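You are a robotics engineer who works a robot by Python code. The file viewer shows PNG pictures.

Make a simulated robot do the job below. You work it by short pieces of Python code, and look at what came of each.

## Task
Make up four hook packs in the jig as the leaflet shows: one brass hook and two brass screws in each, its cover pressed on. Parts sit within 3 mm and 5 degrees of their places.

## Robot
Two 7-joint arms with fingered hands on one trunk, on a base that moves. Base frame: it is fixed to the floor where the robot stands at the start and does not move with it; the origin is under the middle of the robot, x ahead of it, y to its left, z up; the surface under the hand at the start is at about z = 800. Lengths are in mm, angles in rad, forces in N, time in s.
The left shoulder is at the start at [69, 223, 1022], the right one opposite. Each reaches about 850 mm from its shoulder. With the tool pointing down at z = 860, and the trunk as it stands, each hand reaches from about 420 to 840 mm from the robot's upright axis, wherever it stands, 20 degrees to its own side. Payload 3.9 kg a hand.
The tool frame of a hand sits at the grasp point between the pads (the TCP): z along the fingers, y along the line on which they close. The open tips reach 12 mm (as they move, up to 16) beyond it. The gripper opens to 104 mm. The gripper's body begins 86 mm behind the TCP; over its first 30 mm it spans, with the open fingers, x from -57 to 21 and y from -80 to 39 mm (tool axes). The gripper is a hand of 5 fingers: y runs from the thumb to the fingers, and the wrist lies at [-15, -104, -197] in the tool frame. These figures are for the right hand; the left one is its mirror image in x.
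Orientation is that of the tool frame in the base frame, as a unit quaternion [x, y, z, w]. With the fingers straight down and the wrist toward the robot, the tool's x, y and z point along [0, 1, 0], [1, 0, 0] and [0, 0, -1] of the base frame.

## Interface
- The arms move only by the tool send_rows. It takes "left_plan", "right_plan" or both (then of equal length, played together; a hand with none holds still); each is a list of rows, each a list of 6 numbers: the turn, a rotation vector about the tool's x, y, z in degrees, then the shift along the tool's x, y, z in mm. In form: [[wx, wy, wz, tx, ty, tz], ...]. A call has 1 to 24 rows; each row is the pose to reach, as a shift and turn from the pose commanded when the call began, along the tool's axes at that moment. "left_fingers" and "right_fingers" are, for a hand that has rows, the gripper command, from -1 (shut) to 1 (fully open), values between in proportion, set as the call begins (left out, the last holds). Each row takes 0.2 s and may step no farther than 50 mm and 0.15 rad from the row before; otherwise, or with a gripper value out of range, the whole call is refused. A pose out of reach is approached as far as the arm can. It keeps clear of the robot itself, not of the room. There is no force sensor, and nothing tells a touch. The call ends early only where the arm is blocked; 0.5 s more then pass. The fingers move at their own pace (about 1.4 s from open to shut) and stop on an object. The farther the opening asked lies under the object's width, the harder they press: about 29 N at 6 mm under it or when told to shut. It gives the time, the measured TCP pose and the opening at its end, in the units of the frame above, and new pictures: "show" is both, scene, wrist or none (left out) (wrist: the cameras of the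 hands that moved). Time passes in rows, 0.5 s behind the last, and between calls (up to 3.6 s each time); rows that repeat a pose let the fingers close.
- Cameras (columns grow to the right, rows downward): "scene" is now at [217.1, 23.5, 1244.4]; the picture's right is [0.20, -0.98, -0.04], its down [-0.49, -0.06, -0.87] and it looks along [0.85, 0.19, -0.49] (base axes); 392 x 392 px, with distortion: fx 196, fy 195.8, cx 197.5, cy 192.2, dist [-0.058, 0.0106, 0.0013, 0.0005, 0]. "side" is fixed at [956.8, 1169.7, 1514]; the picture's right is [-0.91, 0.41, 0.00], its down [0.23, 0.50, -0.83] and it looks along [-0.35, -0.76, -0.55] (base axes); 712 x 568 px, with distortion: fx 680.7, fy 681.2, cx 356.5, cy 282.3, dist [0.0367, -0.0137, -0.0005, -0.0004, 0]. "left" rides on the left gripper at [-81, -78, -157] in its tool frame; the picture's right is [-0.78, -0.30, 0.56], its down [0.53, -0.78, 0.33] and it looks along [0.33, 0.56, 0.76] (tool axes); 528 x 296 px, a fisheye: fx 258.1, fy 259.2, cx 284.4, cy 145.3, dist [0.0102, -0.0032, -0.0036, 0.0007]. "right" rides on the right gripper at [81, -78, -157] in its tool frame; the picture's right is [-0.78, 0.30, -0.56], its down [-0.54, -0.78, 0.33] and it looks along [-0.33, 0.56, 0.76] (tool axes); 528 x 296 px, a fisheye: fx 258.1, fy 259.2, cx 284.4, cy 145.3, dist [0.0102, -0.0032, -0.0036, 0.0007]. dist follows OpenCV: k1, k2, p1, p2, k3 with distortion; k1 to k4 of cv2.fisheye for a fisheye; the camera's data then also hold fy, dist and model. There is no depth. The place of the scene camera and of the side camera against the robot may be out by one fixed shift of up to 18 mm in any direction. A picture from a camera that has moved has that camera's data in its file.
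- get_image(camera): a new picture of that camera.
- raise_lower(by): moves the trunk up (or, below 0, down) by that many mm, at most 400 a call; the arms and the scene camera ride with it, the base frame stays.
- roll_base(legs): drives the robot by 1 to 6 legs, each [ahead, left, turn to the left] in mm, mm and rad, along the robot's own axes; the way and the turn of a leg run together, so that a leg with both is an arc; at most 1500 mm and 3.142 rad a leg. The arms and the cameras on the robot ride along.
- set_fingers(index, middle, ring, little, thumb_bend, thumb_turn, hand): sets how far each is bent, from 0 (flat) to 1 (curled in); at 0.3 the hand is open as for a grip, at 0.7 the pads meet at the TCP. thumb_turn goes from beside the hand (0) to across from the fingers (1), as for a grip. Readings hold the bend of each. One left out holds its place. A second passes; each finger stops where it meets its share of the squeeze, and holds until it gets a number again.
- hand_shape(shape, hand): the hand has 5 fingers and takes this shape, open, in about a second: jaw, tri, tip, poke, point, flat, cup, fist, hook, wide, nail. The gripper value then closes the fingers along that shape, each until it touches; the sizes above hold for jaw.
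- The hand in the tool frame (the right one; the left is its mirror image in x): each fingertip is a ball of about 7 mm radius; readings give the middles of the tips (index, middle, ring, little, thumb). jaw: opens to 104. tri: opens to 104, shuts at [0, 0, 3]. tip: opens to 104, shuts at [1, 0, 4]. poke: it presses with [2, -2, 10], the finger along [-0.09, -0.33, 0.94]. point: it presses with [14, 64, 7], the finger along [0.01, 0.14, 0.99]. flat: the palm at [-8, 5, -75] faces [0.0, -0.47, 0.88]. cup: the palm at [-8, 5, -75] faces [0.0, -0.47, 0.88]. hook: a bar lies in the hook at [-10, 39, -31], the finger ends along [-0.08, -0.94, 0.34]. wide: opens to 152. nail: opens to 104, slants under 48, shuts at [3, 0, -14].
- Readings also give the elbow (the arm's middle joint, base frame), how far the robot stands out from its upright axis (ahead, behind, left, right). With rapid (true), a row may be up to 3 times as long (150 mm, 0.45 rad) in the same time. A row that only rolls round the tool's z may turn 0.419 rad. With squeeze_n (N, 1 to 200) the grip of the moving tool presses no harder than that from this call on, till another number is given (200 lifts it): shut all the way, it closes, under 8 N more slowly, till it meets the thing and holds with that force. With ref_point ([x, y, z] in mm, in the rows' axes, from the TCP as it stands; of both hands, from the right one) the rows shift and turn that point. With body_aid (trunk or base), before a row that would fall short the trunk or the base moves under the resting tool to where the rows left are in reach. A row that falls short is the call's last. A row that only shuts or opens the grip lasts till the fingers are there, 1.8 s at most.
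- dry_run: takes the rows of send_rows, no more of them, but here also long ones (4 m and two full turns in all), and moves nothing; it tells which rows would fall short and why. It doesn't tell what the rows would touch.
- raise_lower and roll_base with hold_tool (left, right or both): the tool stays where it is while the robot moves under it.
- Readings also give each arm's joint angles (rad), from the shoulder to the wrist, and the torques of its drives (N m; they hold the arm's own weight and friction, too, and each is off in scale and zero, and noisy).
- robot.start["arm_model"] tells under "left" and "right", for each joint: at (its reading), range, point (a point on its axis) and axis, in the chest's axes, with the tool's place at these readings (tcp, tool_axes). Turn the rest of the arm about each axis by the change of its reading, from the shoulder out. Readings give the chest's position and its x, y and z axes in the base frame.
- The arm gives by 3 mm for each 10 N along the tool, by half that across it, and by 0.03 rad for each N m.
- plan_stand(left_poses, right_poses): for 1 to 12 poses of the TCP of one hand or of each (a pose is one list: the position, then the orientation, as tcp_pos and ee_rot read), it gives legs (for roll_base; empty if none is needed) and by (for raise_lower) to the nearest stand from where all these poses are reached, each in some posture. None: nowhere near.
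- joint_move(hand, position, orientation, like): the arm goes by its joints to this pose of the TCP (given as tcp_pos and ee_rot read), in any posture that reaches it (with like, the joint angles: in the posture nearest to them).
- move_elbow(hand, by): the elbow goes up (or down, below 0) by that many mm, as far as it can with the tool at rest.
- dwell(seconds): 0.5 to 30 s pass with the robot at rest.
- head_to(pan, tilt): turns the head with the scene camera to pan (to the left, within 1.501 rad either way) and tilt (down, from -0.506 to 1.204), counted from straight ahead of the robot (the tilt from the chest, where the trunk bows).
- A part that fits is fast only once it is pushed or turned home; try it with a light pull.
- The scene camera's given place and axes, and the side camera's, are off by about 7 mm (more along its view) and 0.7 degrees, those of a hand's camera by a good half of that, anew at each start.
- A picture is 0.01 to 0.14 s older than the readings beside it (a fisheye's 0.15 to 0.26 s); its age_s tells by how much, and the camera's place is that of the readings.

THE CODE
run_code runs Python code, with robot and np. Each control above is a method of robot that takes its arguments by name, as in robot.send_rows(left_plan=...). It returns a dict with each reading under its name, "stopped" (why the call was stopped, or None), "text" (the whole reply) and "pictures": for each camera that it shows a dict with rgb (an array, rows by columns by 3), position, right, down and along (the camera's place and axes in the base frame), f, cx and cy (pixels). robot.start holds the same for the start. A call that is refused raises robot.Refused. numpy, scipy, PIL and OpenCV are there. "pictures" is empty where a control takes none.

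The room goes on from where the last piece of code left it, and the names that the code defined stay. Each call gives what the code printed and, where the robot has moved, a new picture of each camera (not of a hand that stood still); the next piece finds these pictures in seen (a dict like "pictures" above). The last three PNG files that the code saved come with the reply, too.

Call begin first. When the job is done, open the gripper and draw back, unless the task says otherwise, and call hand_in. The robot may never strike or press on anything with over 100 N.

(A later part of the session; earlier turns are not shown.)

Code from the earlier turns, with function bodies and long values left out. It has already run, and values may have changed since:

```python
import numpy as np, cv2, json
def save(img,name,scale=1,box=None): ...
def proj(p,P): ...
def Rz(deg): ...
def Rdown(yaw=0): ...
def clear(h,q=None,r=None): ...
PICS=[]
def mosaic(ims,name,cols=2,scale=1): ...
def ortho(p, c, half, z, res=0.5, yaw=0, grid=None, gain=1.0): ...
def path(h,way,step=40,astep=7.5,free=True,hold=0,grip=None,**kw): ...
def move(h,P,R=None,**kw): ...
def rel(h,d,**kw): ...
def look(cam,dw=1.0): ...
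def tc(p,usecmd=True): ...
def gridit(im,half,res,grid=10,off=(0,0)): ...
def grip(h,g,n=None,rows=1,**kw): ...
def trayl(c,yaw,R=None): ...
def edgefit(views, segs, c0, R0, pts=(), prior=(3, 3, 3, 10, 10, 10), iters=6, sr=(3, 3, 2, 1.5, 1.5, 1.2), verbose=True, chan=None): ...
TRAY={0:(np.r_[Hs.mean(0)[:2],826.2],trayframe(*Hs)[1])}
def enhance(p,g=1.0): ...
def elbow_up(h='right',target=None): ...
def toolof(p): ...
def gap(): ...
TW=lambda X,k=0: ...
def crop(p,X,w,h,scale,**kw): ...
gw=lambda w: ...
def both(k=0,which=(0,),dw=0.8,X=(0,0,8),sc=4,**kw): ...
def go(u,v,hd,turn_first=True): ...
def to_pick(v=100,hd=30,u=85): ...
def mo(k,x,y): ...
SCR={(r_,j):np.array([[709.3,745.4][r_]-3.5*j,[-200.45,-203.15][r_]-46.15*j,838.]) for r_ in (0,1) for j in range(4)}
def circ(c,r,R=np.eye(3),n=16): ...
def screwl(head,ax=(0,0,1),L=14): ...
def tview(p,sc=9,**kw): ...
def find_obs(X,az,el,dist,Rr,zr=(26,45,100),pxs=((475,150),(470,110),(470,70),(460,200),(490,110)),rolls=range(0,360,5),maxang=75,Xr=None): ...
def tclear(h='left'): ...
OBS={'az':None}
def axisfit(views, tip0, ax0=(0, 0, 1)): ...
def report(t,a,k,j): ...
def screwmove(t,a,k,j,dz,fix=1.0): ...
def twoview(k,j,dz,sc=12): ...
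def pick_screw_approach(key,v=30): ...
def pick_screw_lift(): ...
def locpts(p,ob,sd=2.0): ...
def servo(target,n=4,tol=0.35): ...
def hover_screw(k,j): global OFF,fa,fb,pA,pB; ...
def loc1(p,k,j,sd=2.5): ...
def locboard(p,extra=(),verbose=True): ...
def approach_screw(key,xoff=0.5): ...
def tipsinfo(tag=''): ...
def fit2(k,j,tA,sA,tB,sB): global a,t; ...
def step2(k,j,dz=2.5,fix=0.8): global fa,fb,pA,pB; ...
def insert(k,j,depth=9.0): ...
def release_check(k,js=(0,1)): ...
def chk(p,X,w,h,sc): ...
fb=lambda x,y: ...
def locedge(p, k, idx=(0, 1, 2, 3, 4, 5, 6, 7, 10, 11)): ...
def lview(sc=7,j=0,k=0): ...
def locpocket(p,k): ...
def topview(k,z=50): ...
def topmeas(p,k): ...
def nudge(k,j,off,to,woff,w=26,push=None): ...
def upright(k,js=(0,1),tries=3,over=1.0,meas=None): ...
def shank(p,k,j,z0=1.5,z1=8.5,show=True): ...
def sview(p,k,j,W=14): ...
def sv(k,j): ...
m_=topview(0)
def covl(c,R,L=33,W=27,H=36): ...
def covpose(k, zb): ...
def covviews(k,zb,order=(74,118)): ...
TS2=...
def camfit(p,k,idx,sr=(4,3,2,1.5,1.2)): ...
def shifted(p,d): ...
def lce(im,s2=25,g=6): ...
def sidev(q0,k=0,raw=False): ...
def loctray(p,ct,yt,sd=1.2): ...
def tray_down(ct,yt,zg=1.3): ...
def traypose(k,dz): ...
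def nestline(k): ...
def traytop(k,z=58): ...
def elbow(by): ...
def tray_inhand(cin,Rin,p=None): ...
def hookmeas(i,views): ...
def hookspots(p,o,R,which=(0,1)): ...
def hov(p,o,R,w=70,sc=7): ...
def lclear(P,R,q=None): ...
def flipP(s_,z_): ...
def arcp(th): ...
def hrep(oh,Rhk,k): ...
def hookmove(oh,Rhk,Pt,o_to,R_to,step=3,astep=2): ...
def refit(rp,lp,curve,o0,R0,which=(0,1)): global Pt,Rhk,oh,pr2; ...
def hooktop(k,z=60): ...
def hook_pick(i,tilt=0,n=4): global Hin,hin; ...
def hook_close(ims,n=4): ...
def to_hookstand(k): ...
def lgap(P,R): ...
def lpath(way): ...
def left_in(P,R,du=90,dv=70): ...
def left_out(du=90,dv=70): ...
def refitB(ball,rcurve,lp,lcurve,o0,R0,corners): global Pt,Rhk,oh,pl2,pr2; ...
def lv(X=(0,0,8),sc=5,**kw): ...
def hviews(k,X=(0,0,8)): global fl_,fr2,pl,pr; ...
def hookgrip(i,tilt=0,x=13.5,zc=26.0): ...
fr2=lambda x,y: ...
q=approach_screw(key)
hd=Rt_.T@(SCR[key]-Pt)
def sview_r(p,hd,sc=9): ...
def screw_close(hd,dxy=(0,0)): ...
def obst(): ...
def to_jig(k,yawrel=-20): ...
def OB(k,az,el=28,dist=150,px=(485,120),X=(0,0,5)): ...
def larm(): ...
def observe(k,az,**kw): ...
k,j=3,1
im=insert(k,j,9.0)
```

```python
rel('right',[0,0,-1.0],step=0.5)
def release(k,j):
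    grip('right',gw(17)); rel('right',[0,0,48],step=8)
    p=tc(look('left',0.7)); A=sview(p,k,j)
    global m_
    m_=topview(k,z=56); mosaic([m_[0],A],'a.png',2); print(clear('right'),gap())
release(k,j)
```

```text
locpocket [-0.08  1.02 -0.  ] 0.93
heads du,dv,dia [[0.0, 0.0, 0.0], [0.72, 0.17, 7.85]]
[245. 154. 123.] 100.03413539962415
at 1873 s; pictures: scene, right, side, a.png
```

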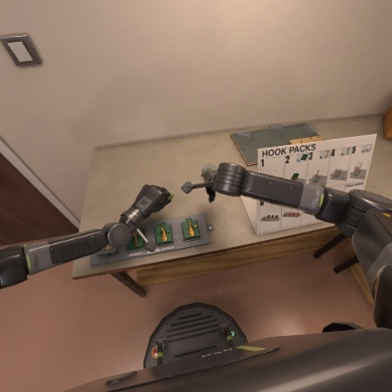

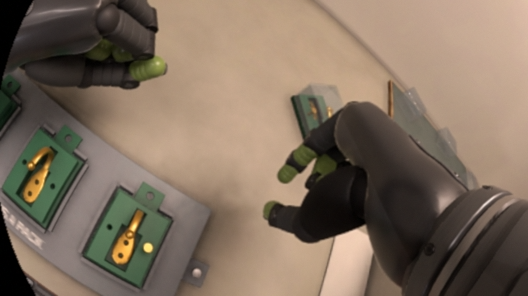

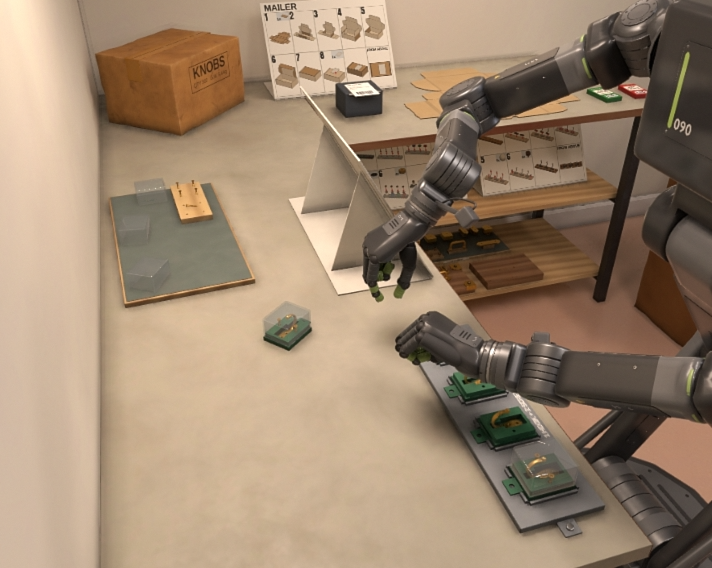

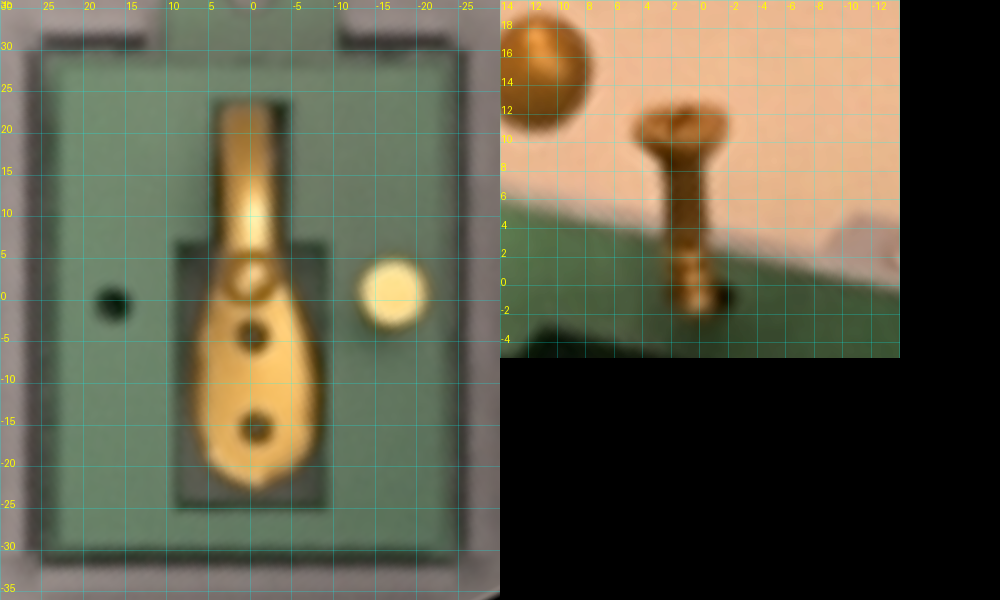

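```python
def topmeas(p,k):
    c,yaw=TRAY[k]
    c1,R1=edgefit([(p,[0,1,2,3,4,5,6])],TS2,c,Rz(yaw),prior=(2,2,0.1,0.05,0.05,0.7),verbose=False); y1=np.degrees(np.arctan2(R1[1,0],R1[0,0]))
    q=shifted(p,(c-c1)*[1,1,0]); q['loc']=(c-c1)*[1,1,0]; out=[]; res=0.1
    im=ortho(q,c,(8,26),c[2]+11.5,res,y1).astype(float); br=(im[:,:,0]-im[:,:,1])/(im[:,:,0]+im[:,:,1]+20)
    yy,xx=np.mgrid[:im.shape[0],:im.shape[1]]; A=8-yy*res; B=26-xx*res
    for s_ in (17.5,-17.5):
        cu,cv=0,s_; w=0*A
        for it in range(5):
            r2=(A-cu)**2+(B-cv)**2; hi=np.percentile(br[r2<2.5**2],70); lo=np.median(br[(r2>5.2**2)&(r2<6.2**2)])
            if hi<0.03: break
            w=np.clip(((br-lo)/(hi-lo)-0.3)/0.4,0,1)*(r2<5.4**2); cu,cv=(w*A).sum()/w.sum(),(w*B).sum()/w.sum()
        out.append((cu,cv-s_,2*np.sqrt(w.sum()/np.pi)*res))
    print('loc',np.round(Rz(yaw).T@q['loc'],2),'dyaw %.2f'%(y1-yaw),'heads du,dv,dia',np.round(out,2).tolist())
    return gridit(ortho(enhance(q),c,(36,30),c[2]+11.5,0.12,y1),(36,30),0.12,5),np.array(out),q
m2=topmeas(tc(PICS[m_[2]['id']]),3)
for p in PICS:
    if p['cam']=='right' and abs(p['tool']['right'][0][2]-876.2)<2 and np.linalg.norm(p['tool']['right'][0][:2]-[562,613])<4 and p['id']>225: print(p['id'],end=' '); topmeas(tc(p),0)
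save(m2[0],'a.png')
```

```text
loc [0.72 1.   0.  ] dyaw -0.09 heads du,dv,dia [[0.0, 0.0, 0.0], [1.75, 0.21, 8.93]]
227 loc [ 1.25 -0.11  0.  ] dyaw 0.87 heads du,dv,dia [[0.0, 0.78, 8.35], [-0.21, -2.09, 8.29]]
232 loc [ 1.39 -0.93  0.  ] dyaw 1.03 heads du,dv,dia [[0.06, 0.68, 8.28], [-2.06, 0.59, 8.84]]
237 loc [ 1.15 -0.36  0.  ] dyaw 0.88 heads du,dv,dia [[0.07, 0.66, 8.39], [-1.72, -1.72, 8.22]]
242 loc [ 0.76 -0.85  0.  ] dyaw 0.80 heads du,dv,dia [[0.01, 0.8, 8.35], [-1.8, 1.98, 9.21]]
247 loc [ 0.68 -0.22  0.  ] dyaw 0.93 heads du,dv,dia [[0.25, 0.69, 8.31], [-1.57, -1.09, 8.28]]
248 loc [0.87 0.4  0.  ] dyaw 0.77 heads du,dv,dia [[-0.02, 0.77, 8.33], [-1.72, -1.0, 8.21]]
259 loc [ 0.21 -0.63  0.  ] dyaw 0.73 heads du,dv,dia [[-0.12, 0.74, 8.36], [-1.91, 2.11, 9.27]]
267 loc [1.38 0.23 0.  ] dyaw 1.11 heads du,dv,dia [[0.46, 0.69, 8.29], [0.37, 0.68, 7.87]]
at 1873 s; pictures: a.png
```

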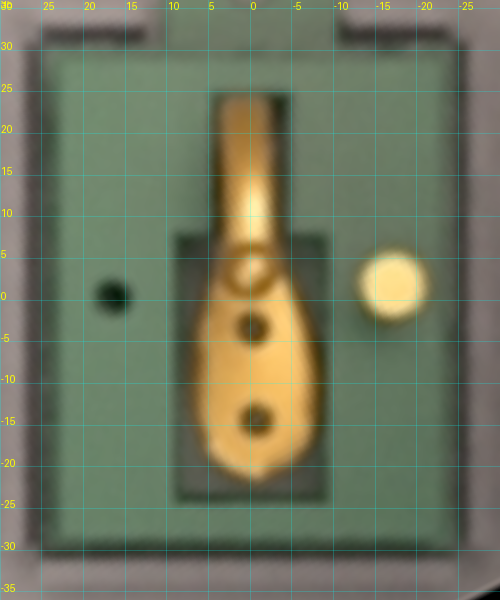

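```python
def drag(k,j,off,loc,over=0.5,zc=18.8):
    c,yaw=TRAY[k]; Rt=Rz(yaw); R=Rdown(yaw); Hk=trayl(c,yaw)[1][j]; off=np.array([off[0],off[1],0.]); L=np.linalg.norm(off)
    ball=np.array([0.4,-22.0,3.2]); st=Hk+Rt@off+[0,0,zc]-R@ball-loc*[1,1,0]
    grip('right',gw(26)); path('right',[(st+[0,0,34],R),(st+[0,0,9],None)],step=20); assert gap()>15
    e=toolof(tc(look('right',0.7)))[0]-(st+[0,0,9]); print('e',e)
    rel('right',-e*0.6+[0,0,-6.5],step=3); rel('right',[0,0,-2.5],step=0.5)
    ims=[sv(k,j)]
    rel('right',-Rt@off/L*(L+over),step=0.3); ims.append(sv(k,j))
    rel('right',[0,0,4],step=0.5); ims.append(sv(k,j)); mosaic(ims,'b.png',3)
    global m_
    m_=topview(k,z=56); save(m_[0],'a.png')
drag(3,1,m2[1][1],m2[2]['loc'])
```

```text
e [-0.27 -0.02  0.2 ]
loc [0.75 0.91 0.  ] dyaw -0.09 heads du,dv,dia [[0.0, 0.0, 0.0], [-1.54, 1.25, 8.34]]
at 1888 s; pictures: scene, right, side, b.png, a.png
```

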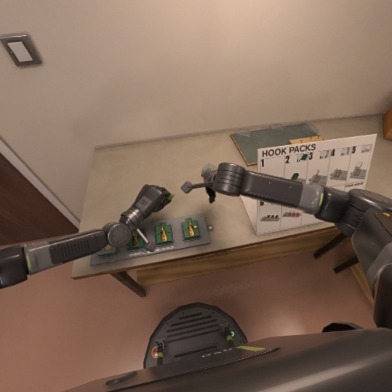

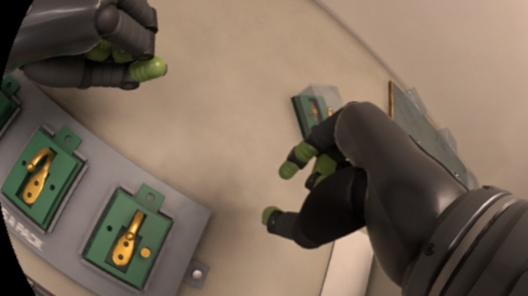

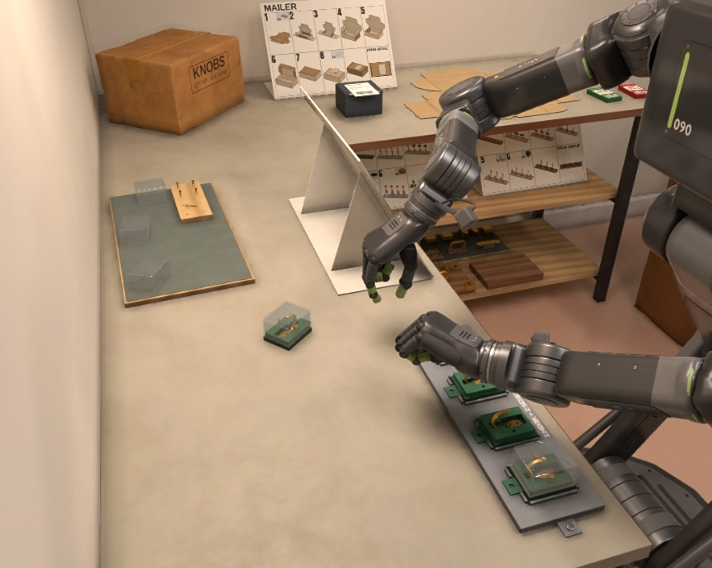

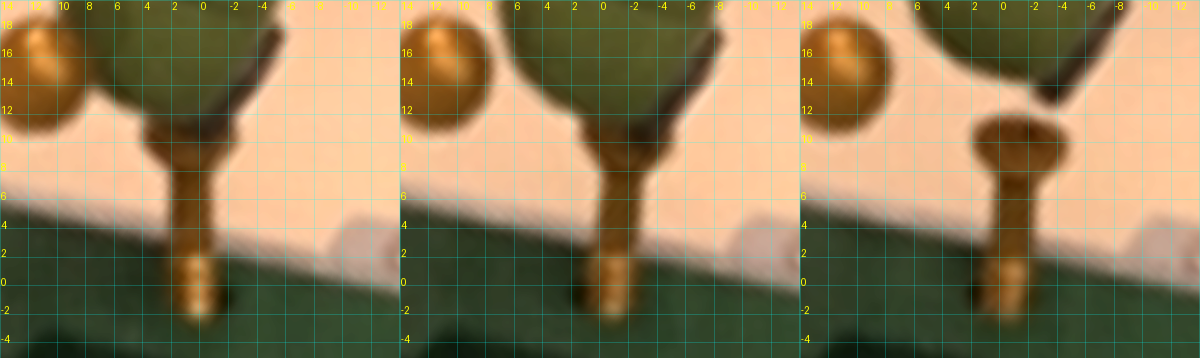

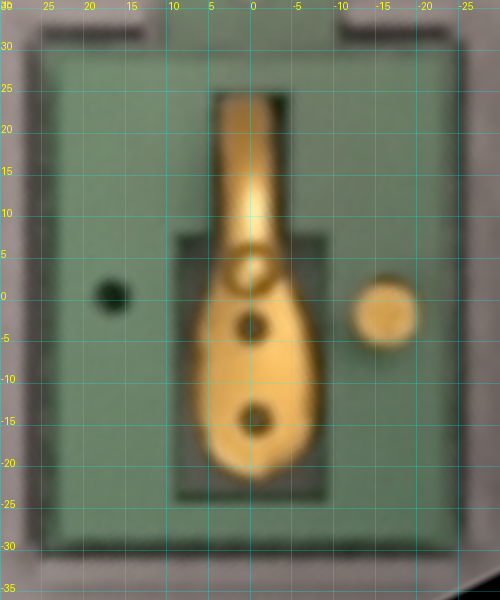

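```python
import inspect
m_=topview(3,z=56); A=sv(3,1); mosaic([m_[0],A],'a.png',2)
```

```text
loc [0.74 1.   0.  ] dyaw -0.13 heads du,dv,dia [[0.0, 0.0, 0.0], [-1.55, 1.22, 8.36]]
at 1890 s; pictures: scene, side, a.png
```

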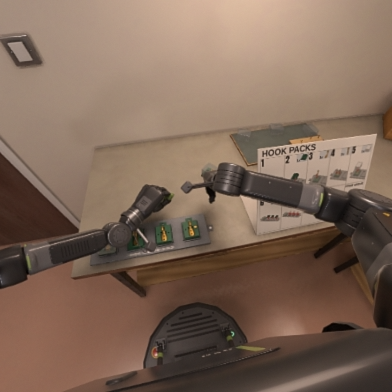

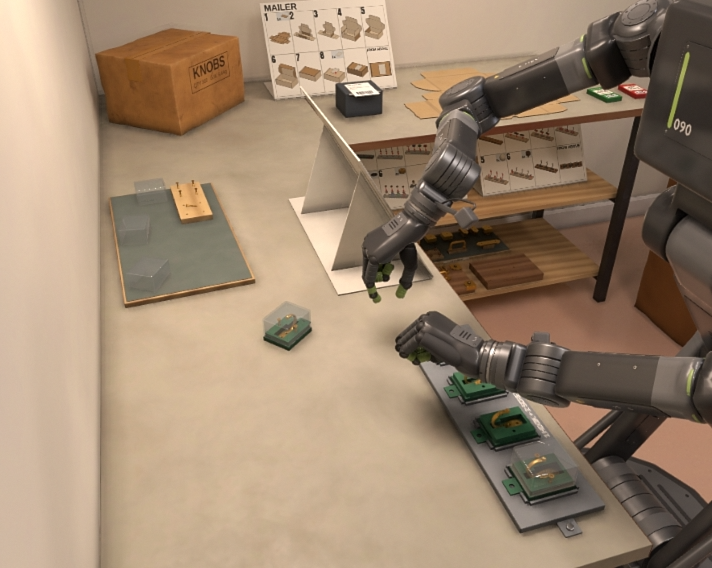

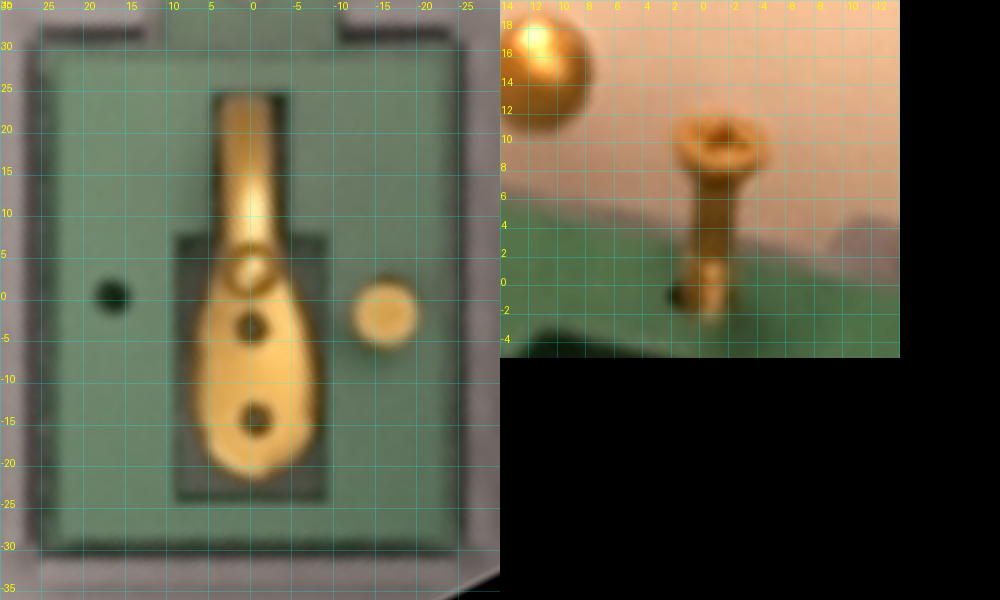

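```python
drag(3,1,m_[1][1],m_[2]['loc'],over=-0.3)
```

```text
e [-0.38  0.5  -0.01]
loc [0.58 0.64 0.  ] dyaw 0.02 heads du,dv,dia [[0.0, 0.0, 0.0], [-1.35, 1.31, 8.38]]
at 1904 s; pictures: scene, side, b.png, a.png
```

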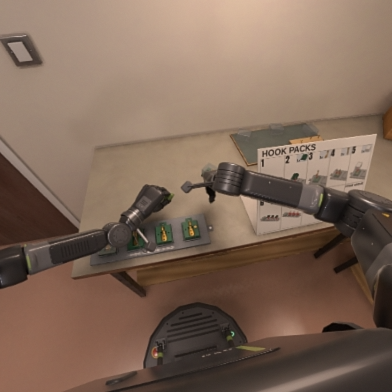

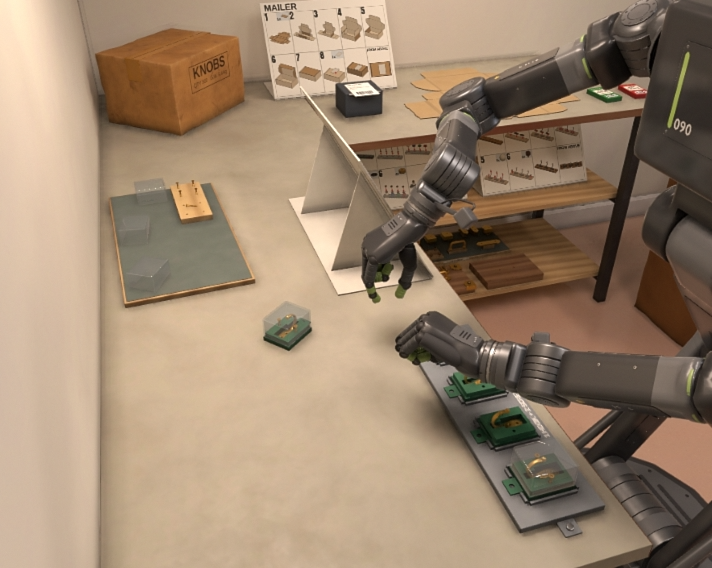

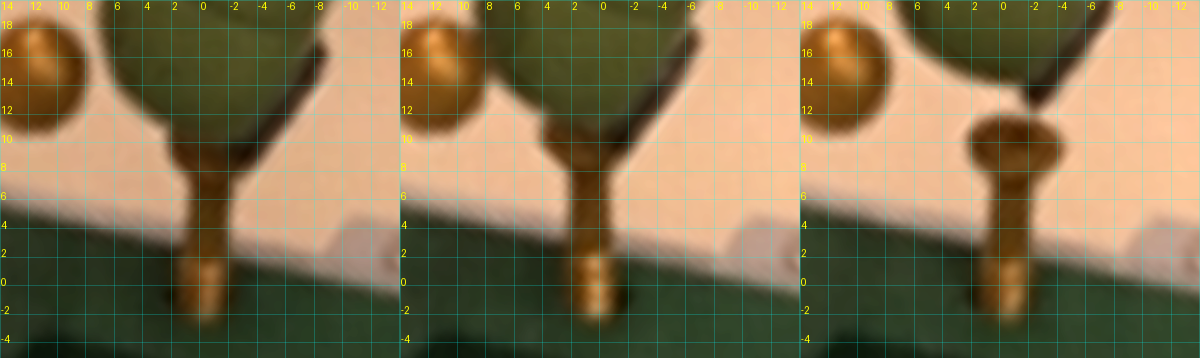

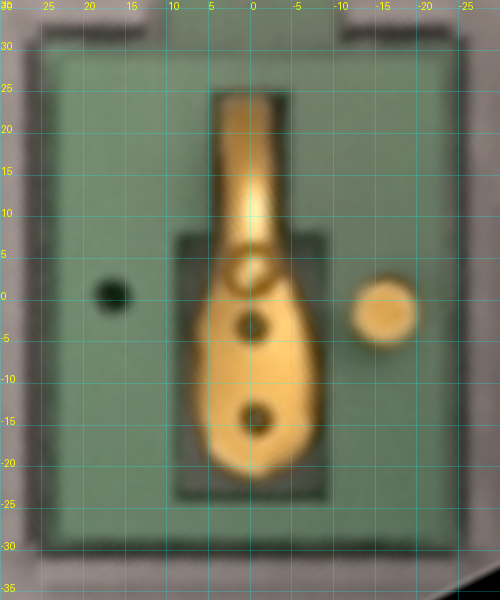

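```python
p=observe(3,74); pA=loc1(p,3,1)
def sview2(p,k,j,W=7,res=0.035):
    Hk=trayl(*TRAY[k])[1][j]; d=Hk-p['position']; d[2]=0; d/=np.linalg.norm(d); n=np.array([d[1],-d[0],0])
    a_=np.arange(-W,W,res); z=np.arange(16,-5,-res); A,Z=np.meshgrid(a_,z)
    P=Hk+A.reshape(-1,1)*n+Z.reshape(-1,1)*np.array([0,0,1.]); q=proj(p,P).astype(np.float32).reshape(A.shape+(2,))
    im=cv2.remap(p['rgb'],q[...,0],q[...,1],cv2.INTER_CUBIC)
    return gridit(np.clip(im*1.5,0,255),(10.5,W),res,1,off=(5.5,0))
mosaic([sview2(pA,3,1),sview2(pA,3,0)],'a.png',2)
```

```text
obs 74 gap 19 arm 31 tclear 150
loc 2 [-1.44  0.45  0.04] [-3.7  2.8  0.4 -0.3]
at 1909 s; pictures: scene, left, side, a.png
```

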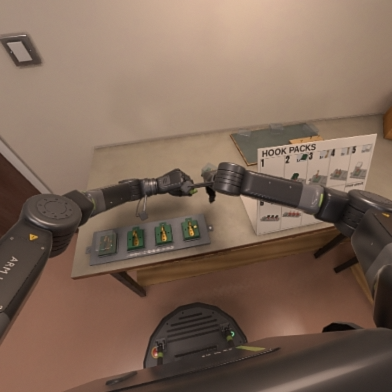

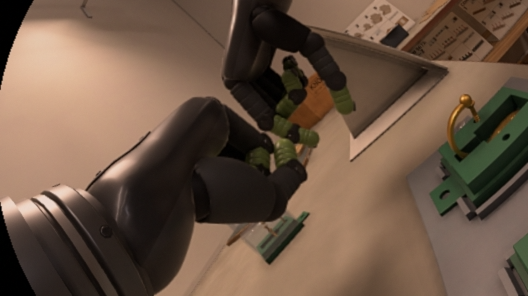

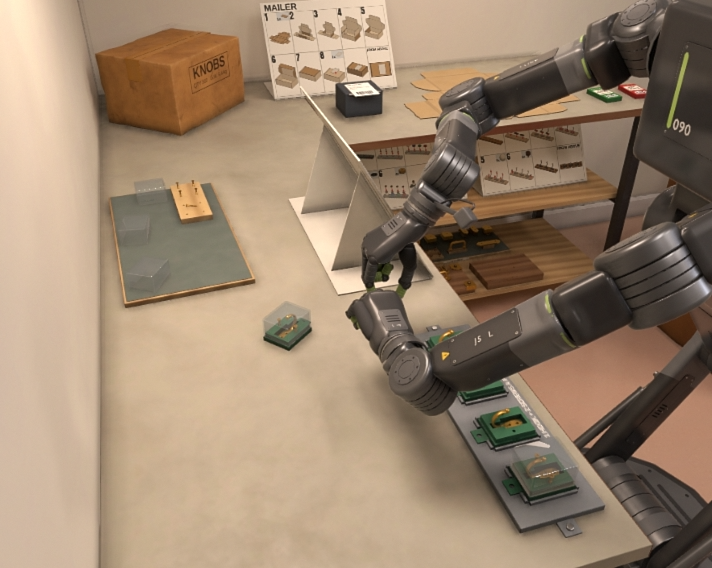

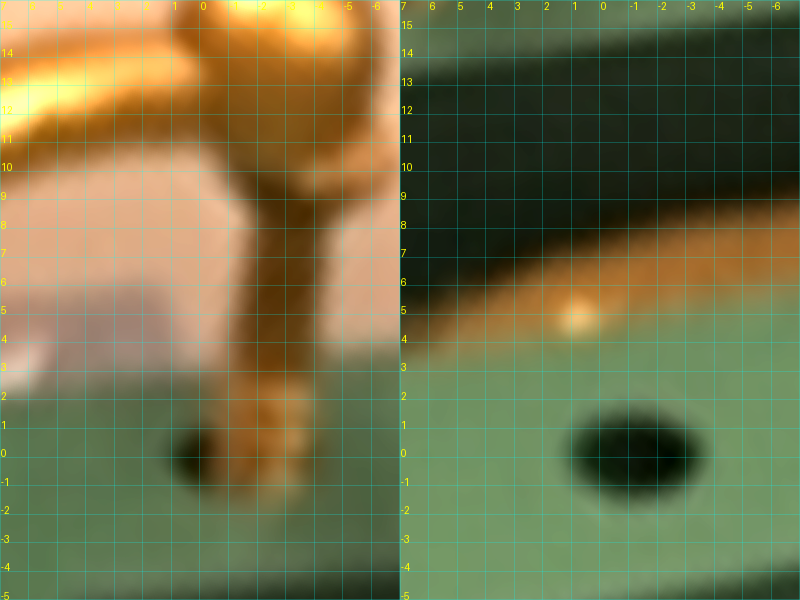

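```python
def fixview(k,j):
    global pfix
    p=tc(look('left',0.8)); q=dict(pfix); q['rgb']=p['rgb']; return sview2(q,k,j)
def touch(k,j,off,loc,zc=18.8):
    c,yaw=TRAY[k]; Rt=Rz(yaw); R=Rdown(yaw); Hk=trayl(c,yaw)[1][j]; off=np.array([off[0],off[1],0.])
    ball=np.array([0.4,-22.0,3.2]); st=Hk+Rt@off+[0,0,zc]-R@ball-loc*[1,1,0]
    grip('right',gw(26)); path('right',[(st+[0,0,34],R),(st+[0,0,9],None)],step=20); assert gap()>15
    e=toolof(tc(look('right',0.7)))[0]-(st+[0,0,9]); print('e',e)
    rel('right',-e*0.6+[0,0,-6.5],step=3); rel('right',[0,0,-2.5],step=0.5)
    return -Rt@off/np.linalg.norm(off)
pfix=pA; ims=[fixview(3,1)]
dd=touch(3,1,m_[1][1]-[0.25,0,0],m_[2]['loc']); ims.append(fixview(3,1))
rel('right',dd*1.6,step=0.3); ims.append(fixview(3,1))
mosaic(ims,'a.png',3)
```

```text
e [ 0.21  1.33 -0.1 ]
at 1919 s; pictures: scene, right, side, a.png
```

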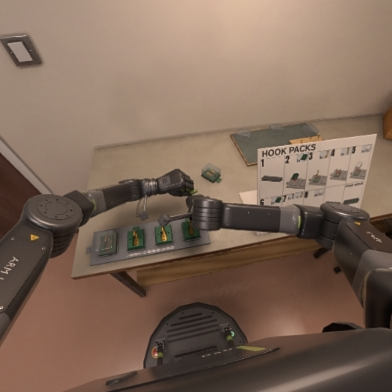

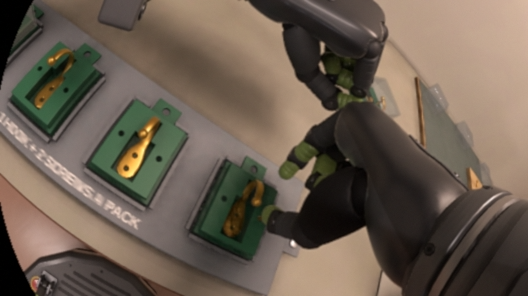

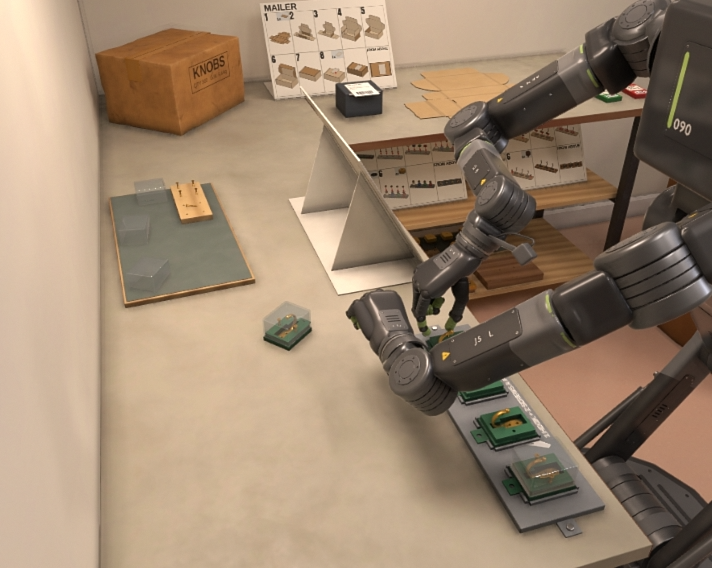

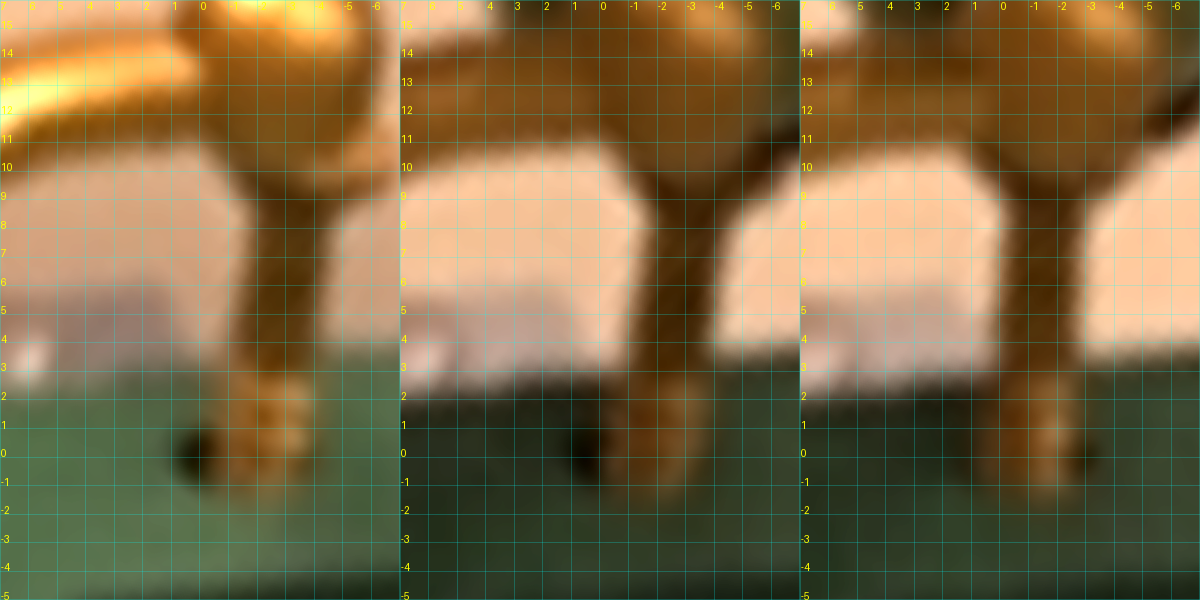

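```python
rel('right',dd*0.6,step=0.3); ims=[fixview(3,1)]
rel('right',[0,0,4],step=0.5); ims.append(fixview(3,1))
m_=topview(3,z=56); mosaic(ims+[m_[0]],'a.png',3)
```

```text
loc [0.87 1.68 0.  ] dyaw 0.04 heads du,dv,dia [[0.0, 0.0, 0.0], [-1.23, -0.16, 8.38]]
at 1926 s; pictures: scene, right, side, a.png
```

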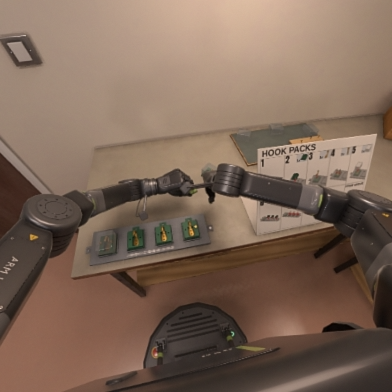

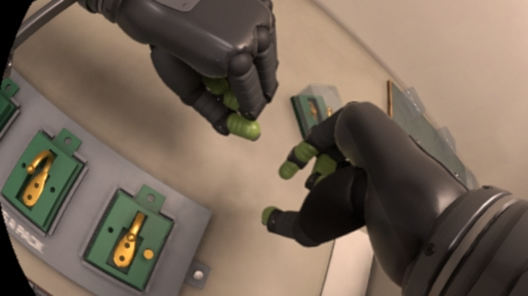

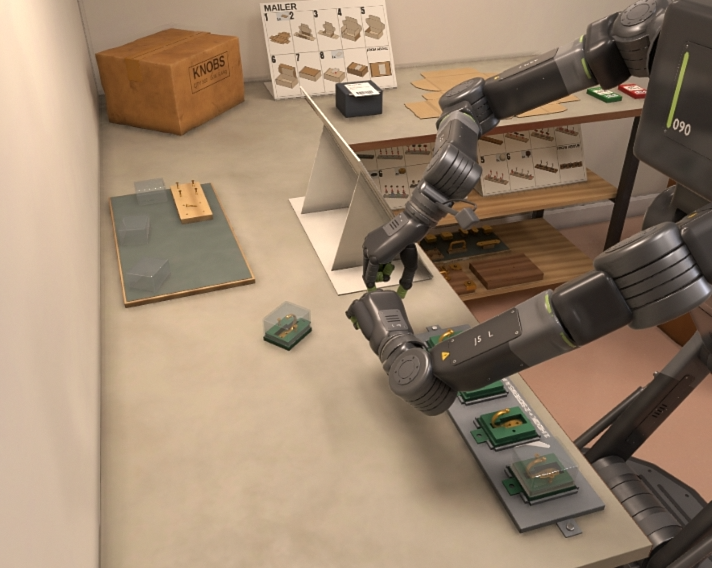

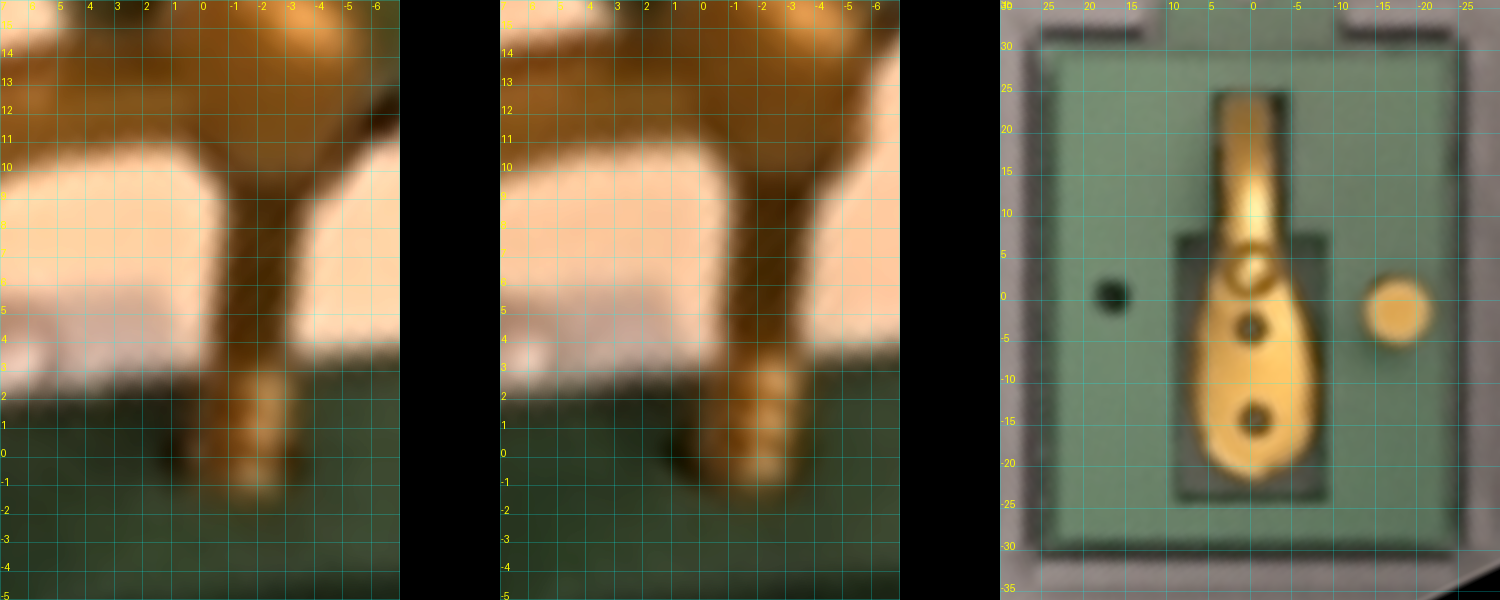

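```python
def shank(p,k,j,W=7,res=0.05,zs=np.arange(4.2,8.01,0.4),x0=None):
    Hk=trayl(*TRAY[k])[1][j]; d=Hk-p['position']; d[2]=0; d/=np.linalg.norm(d); n=np.array([d[1],-d[0],0])
    a_=np.arange(-W,W,res); A,Z=np.meshgrid(a_,zs)
    P=Hk+A.reshape(-1,1)*n+Z.reshape(-1,1)*np.array([0,0,1.]); q=proj(p,P).astype(np.float32).reshape(A.shape+(2,))
    im=cv2.remap(p['rgb'].astype(np.float32),q[...,0],q[...,1],cv2.INTER_CUBIC)[:,:,2]
    out=[]
    for r_ in im:
        sm=np.convolve(r_,np.ones(41)/41,'same'); m=np.abs(a_-(x0 or 0))<4; i0=np.where(m)[0][np.argmin(sm[m])]
        lo=r_[i0]; L=r_[max(0,i0-60):max(1,i0-45)].mean(); Rr=r_[min(len(r_)-2,i0+45):i0+60].mean()
        il=i0
        while il>0 and r_[il]<(lo+L)/2: il-=1
        ir=i0
        while ir<len(r_)-1 and r_[ir]<(lo+Rr)/2: ir+=1
        out.append(((a_[il]+a_[ir])/2,a_[ir]-a_[il]))
    out=np.array(out); co=np.polyfit(zs-6,out[:,0],1)
    return co[1],np.degrees(np.arctan(co[0])),out[:,1].mean()
def fv(k,j,wait=0.8):
    p=tc(look('left',wait)); q=dict(pfix); q['rgb']=p['rgb']; print('shank x6 %.2f lean %.1f w %.2f'%shank(q,k,j)); return sview2(q,k,j)
ims=[fv(3,1,0) for i in range(3)]
dd=touch(3,1,m_[1][1]-[0.25,0,0],m_[2]['loc']); ims=[ims[0],fv(3,1)]
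rel('right',dd*1.5,step=0.3); ims.append(fv(3,1))
mosaic(ims,'a.png',3)
```

```text
shank x6 2.39 lean 6.0 w 2.91
shank x6 2.40 lean 6.1 w 2.91
shank x6 2.40 lean 5.6 w 2.91
e [0.13 0.47 0.28]
shank x6 1.15 lean 3.6 w 2.79
shank x6 0.41 lean 0.7 w 2.82
at 1934 s; pictures: scene, right, side, a.png
```

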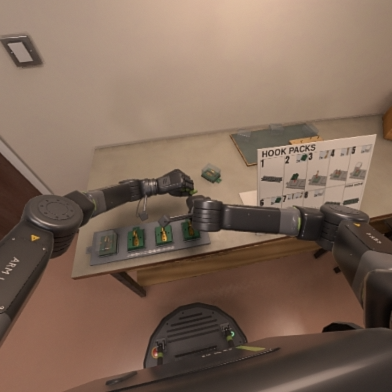

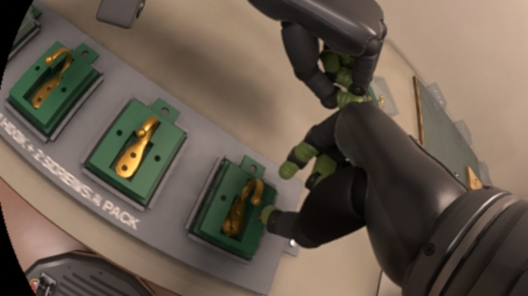

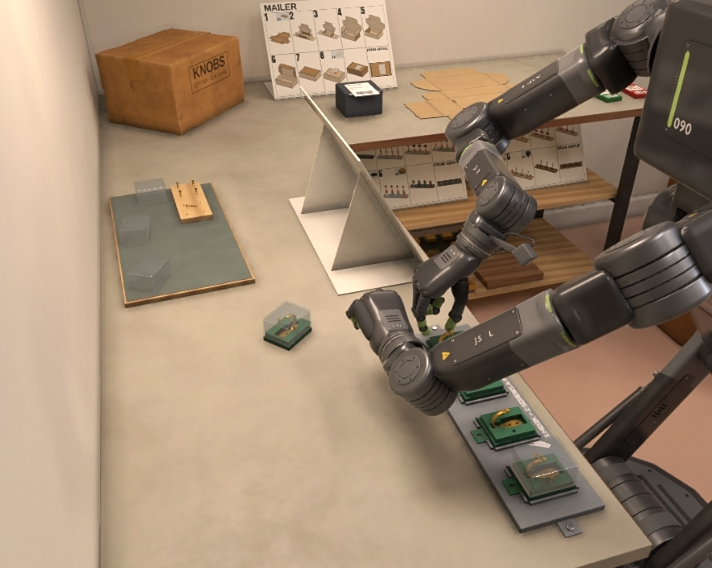

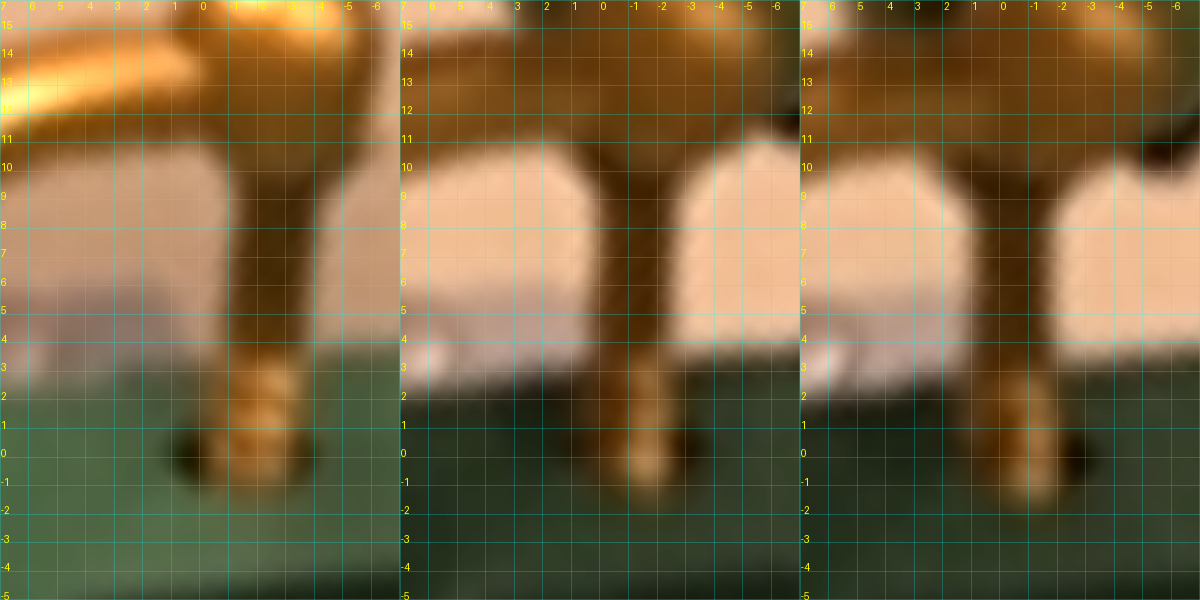

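```python
rel('right',[0,0,4],step=0.5); ims=[fv(3,1)]
m_=topview(3,z=56); ims.append(fv(3,1,0)); mosaic(ims+[m_[0]],'a.png',3)
```

```text
shank x6 0.71 lean -0.6 w 2.84
loc [ 0.52 -1.73  0.  ] dyaw 0.03 heads du,dv,dia [[0.0, 0.0, 0.0], [1.0, -4.03, 9.18]]
shank x6 0.87 lean 1.0 w 2.83
at 1940 s; pictures: scene, right, side, a.png
```

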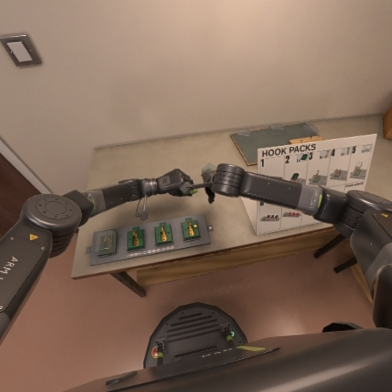

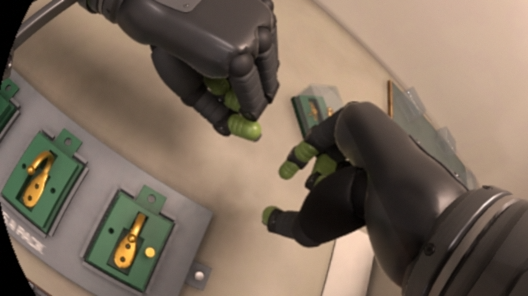

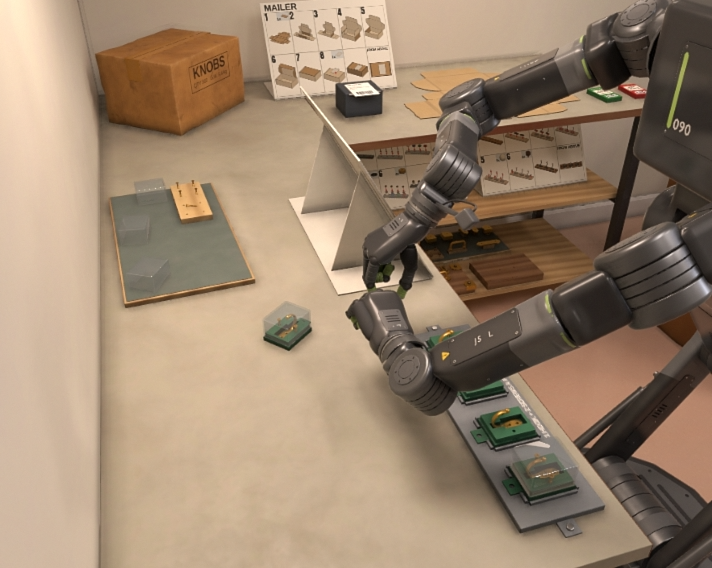

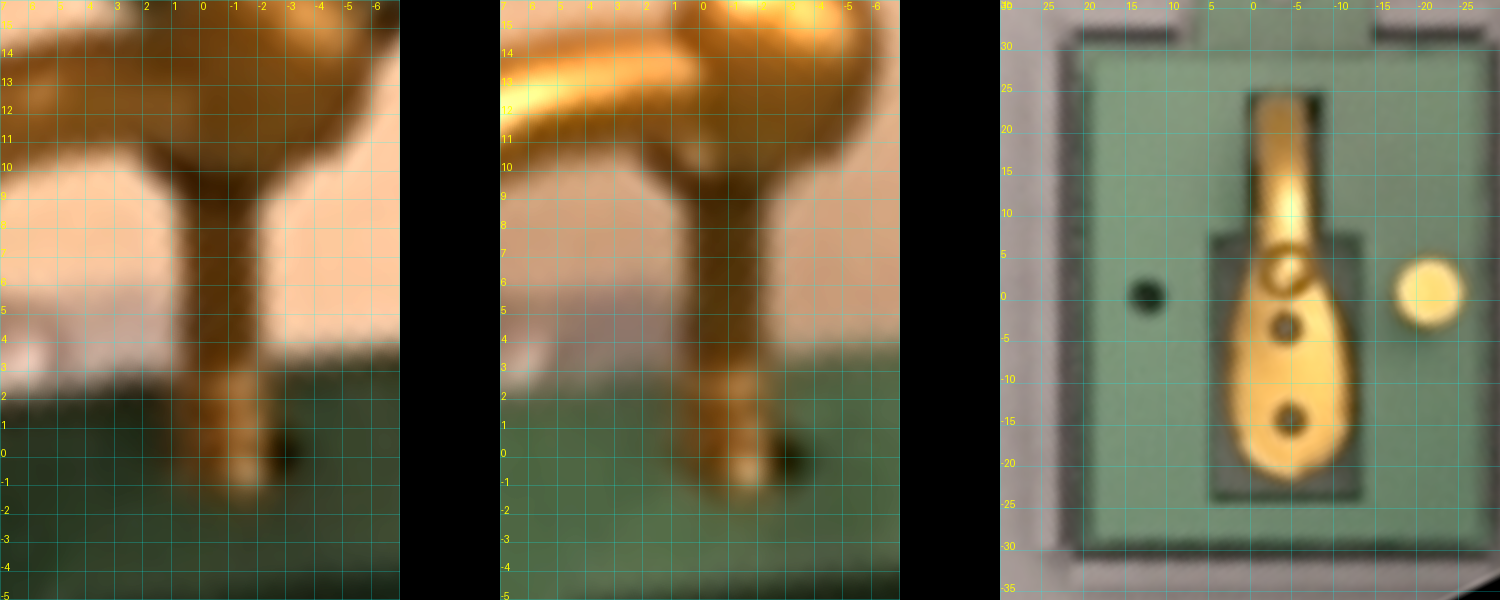

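```python
_tm=topmeas
def topmeas(p,k):
    r_=_tm(p,k); l=Rz(TRAY[k][1]).T@r_[2]['loc']
    if abs(l[1]-1.0)>1.8 or abs(l[0]-0.7)>2.0:
        print('refit'); sh=Rz(TRAY[k][1])@np.array([0.7,1.3,0]); r_=_tm(shifted(p,sh),k); r_[2]['loc']=r_[2]['loc']+sh
    return r_
m_=topmeas(tc(look('right',0.5)),3)
p=observe(3,118); pfix=tc(p); im=fv(3,1,0); mosaic([m_[0],im],'a.png',2)
```

```text
loc [ 0.41 -1.59  0.  ] dyaw 0.08 heads du,dv,dia [[0.0, 0.0, 0.0], [0.99, -4.12, 8.72]]
refit
loc [-0.3   1.43  0.  ] dyaw 0.07 heads du,dv,dia [[0.0, 0.0, 0.0], [1.0, 0.18, 8.72]]
obs 118 gap 26 arm 27 tclear 130
shank x6 0.07 lean -2.2 w 3.05
at 1945 s; pictures: scene, left, side, a.png
```

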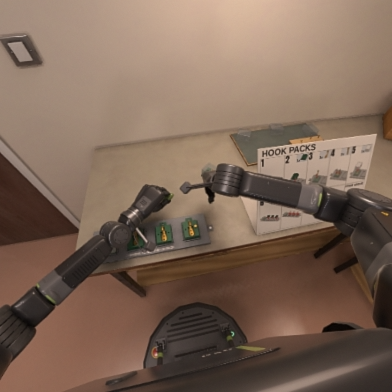

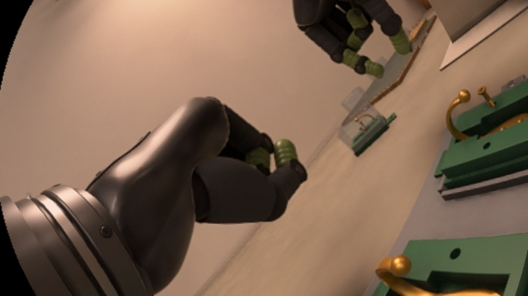

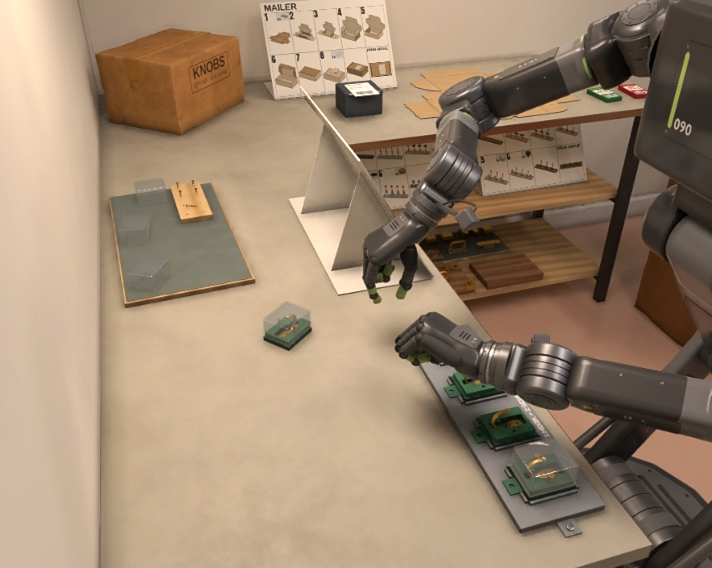

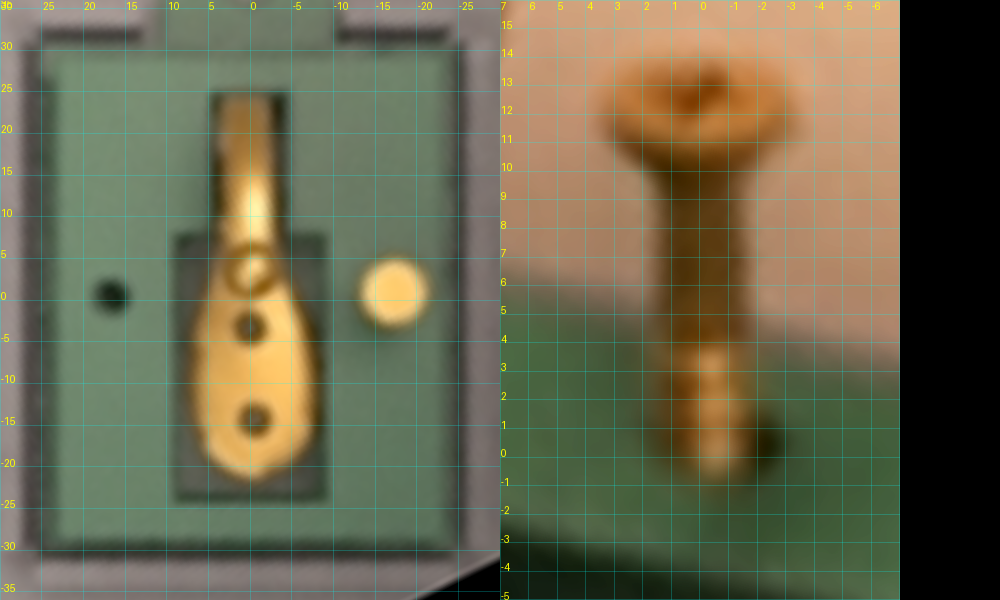

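```python
def fetch(key):
    global q,hd
    if OBS['az'] is not None: left_out()
    to_pick(30); grip('right',gw(15),n=3); move('right',[730,SCR[key][1]+20,1060],Rdown(-5)); elbow_up()
    q=approach_screw(key); Pt,Rt_=toolof(q); hd=Rt_.T@(SCR[key]-Pt); print(hd,clear('right')); save(sview_r(q,hd,12),'a.png')
key=(0,2); fetch(key)
```

```text
path gap 106 lclear 28 table 62
gap 140 tclear 261 lclear 149
loc 4 [-1.52 -0.69  0.15] sd [0.23 0.08 0.44] [-0.1 -0.2  0.3 -0.3  0.4  0.7 -0.5  0.1]
loc 4 [-0.74 -0.26 -0.03] sd [0.21 0.08 0.38] [ 0.1 -0.4  0.2 -0.2  0.1  0.3 -0.4  0.4]
err [ 0.08  0.37 -0.08]
loc 4 [-0.65 -0.22  0.08] sd [0.23 0.08 0.4 ] [ 0.4 -0.7  0.  -0.3  0.3  0.7 -0.8  0.5]
err [0.17 0.24 0.15]
[ 0.25  0.15 -0.35] [255. 140. 158.]
at 1970 s; pictures: scene, right, left, side, a.png
```

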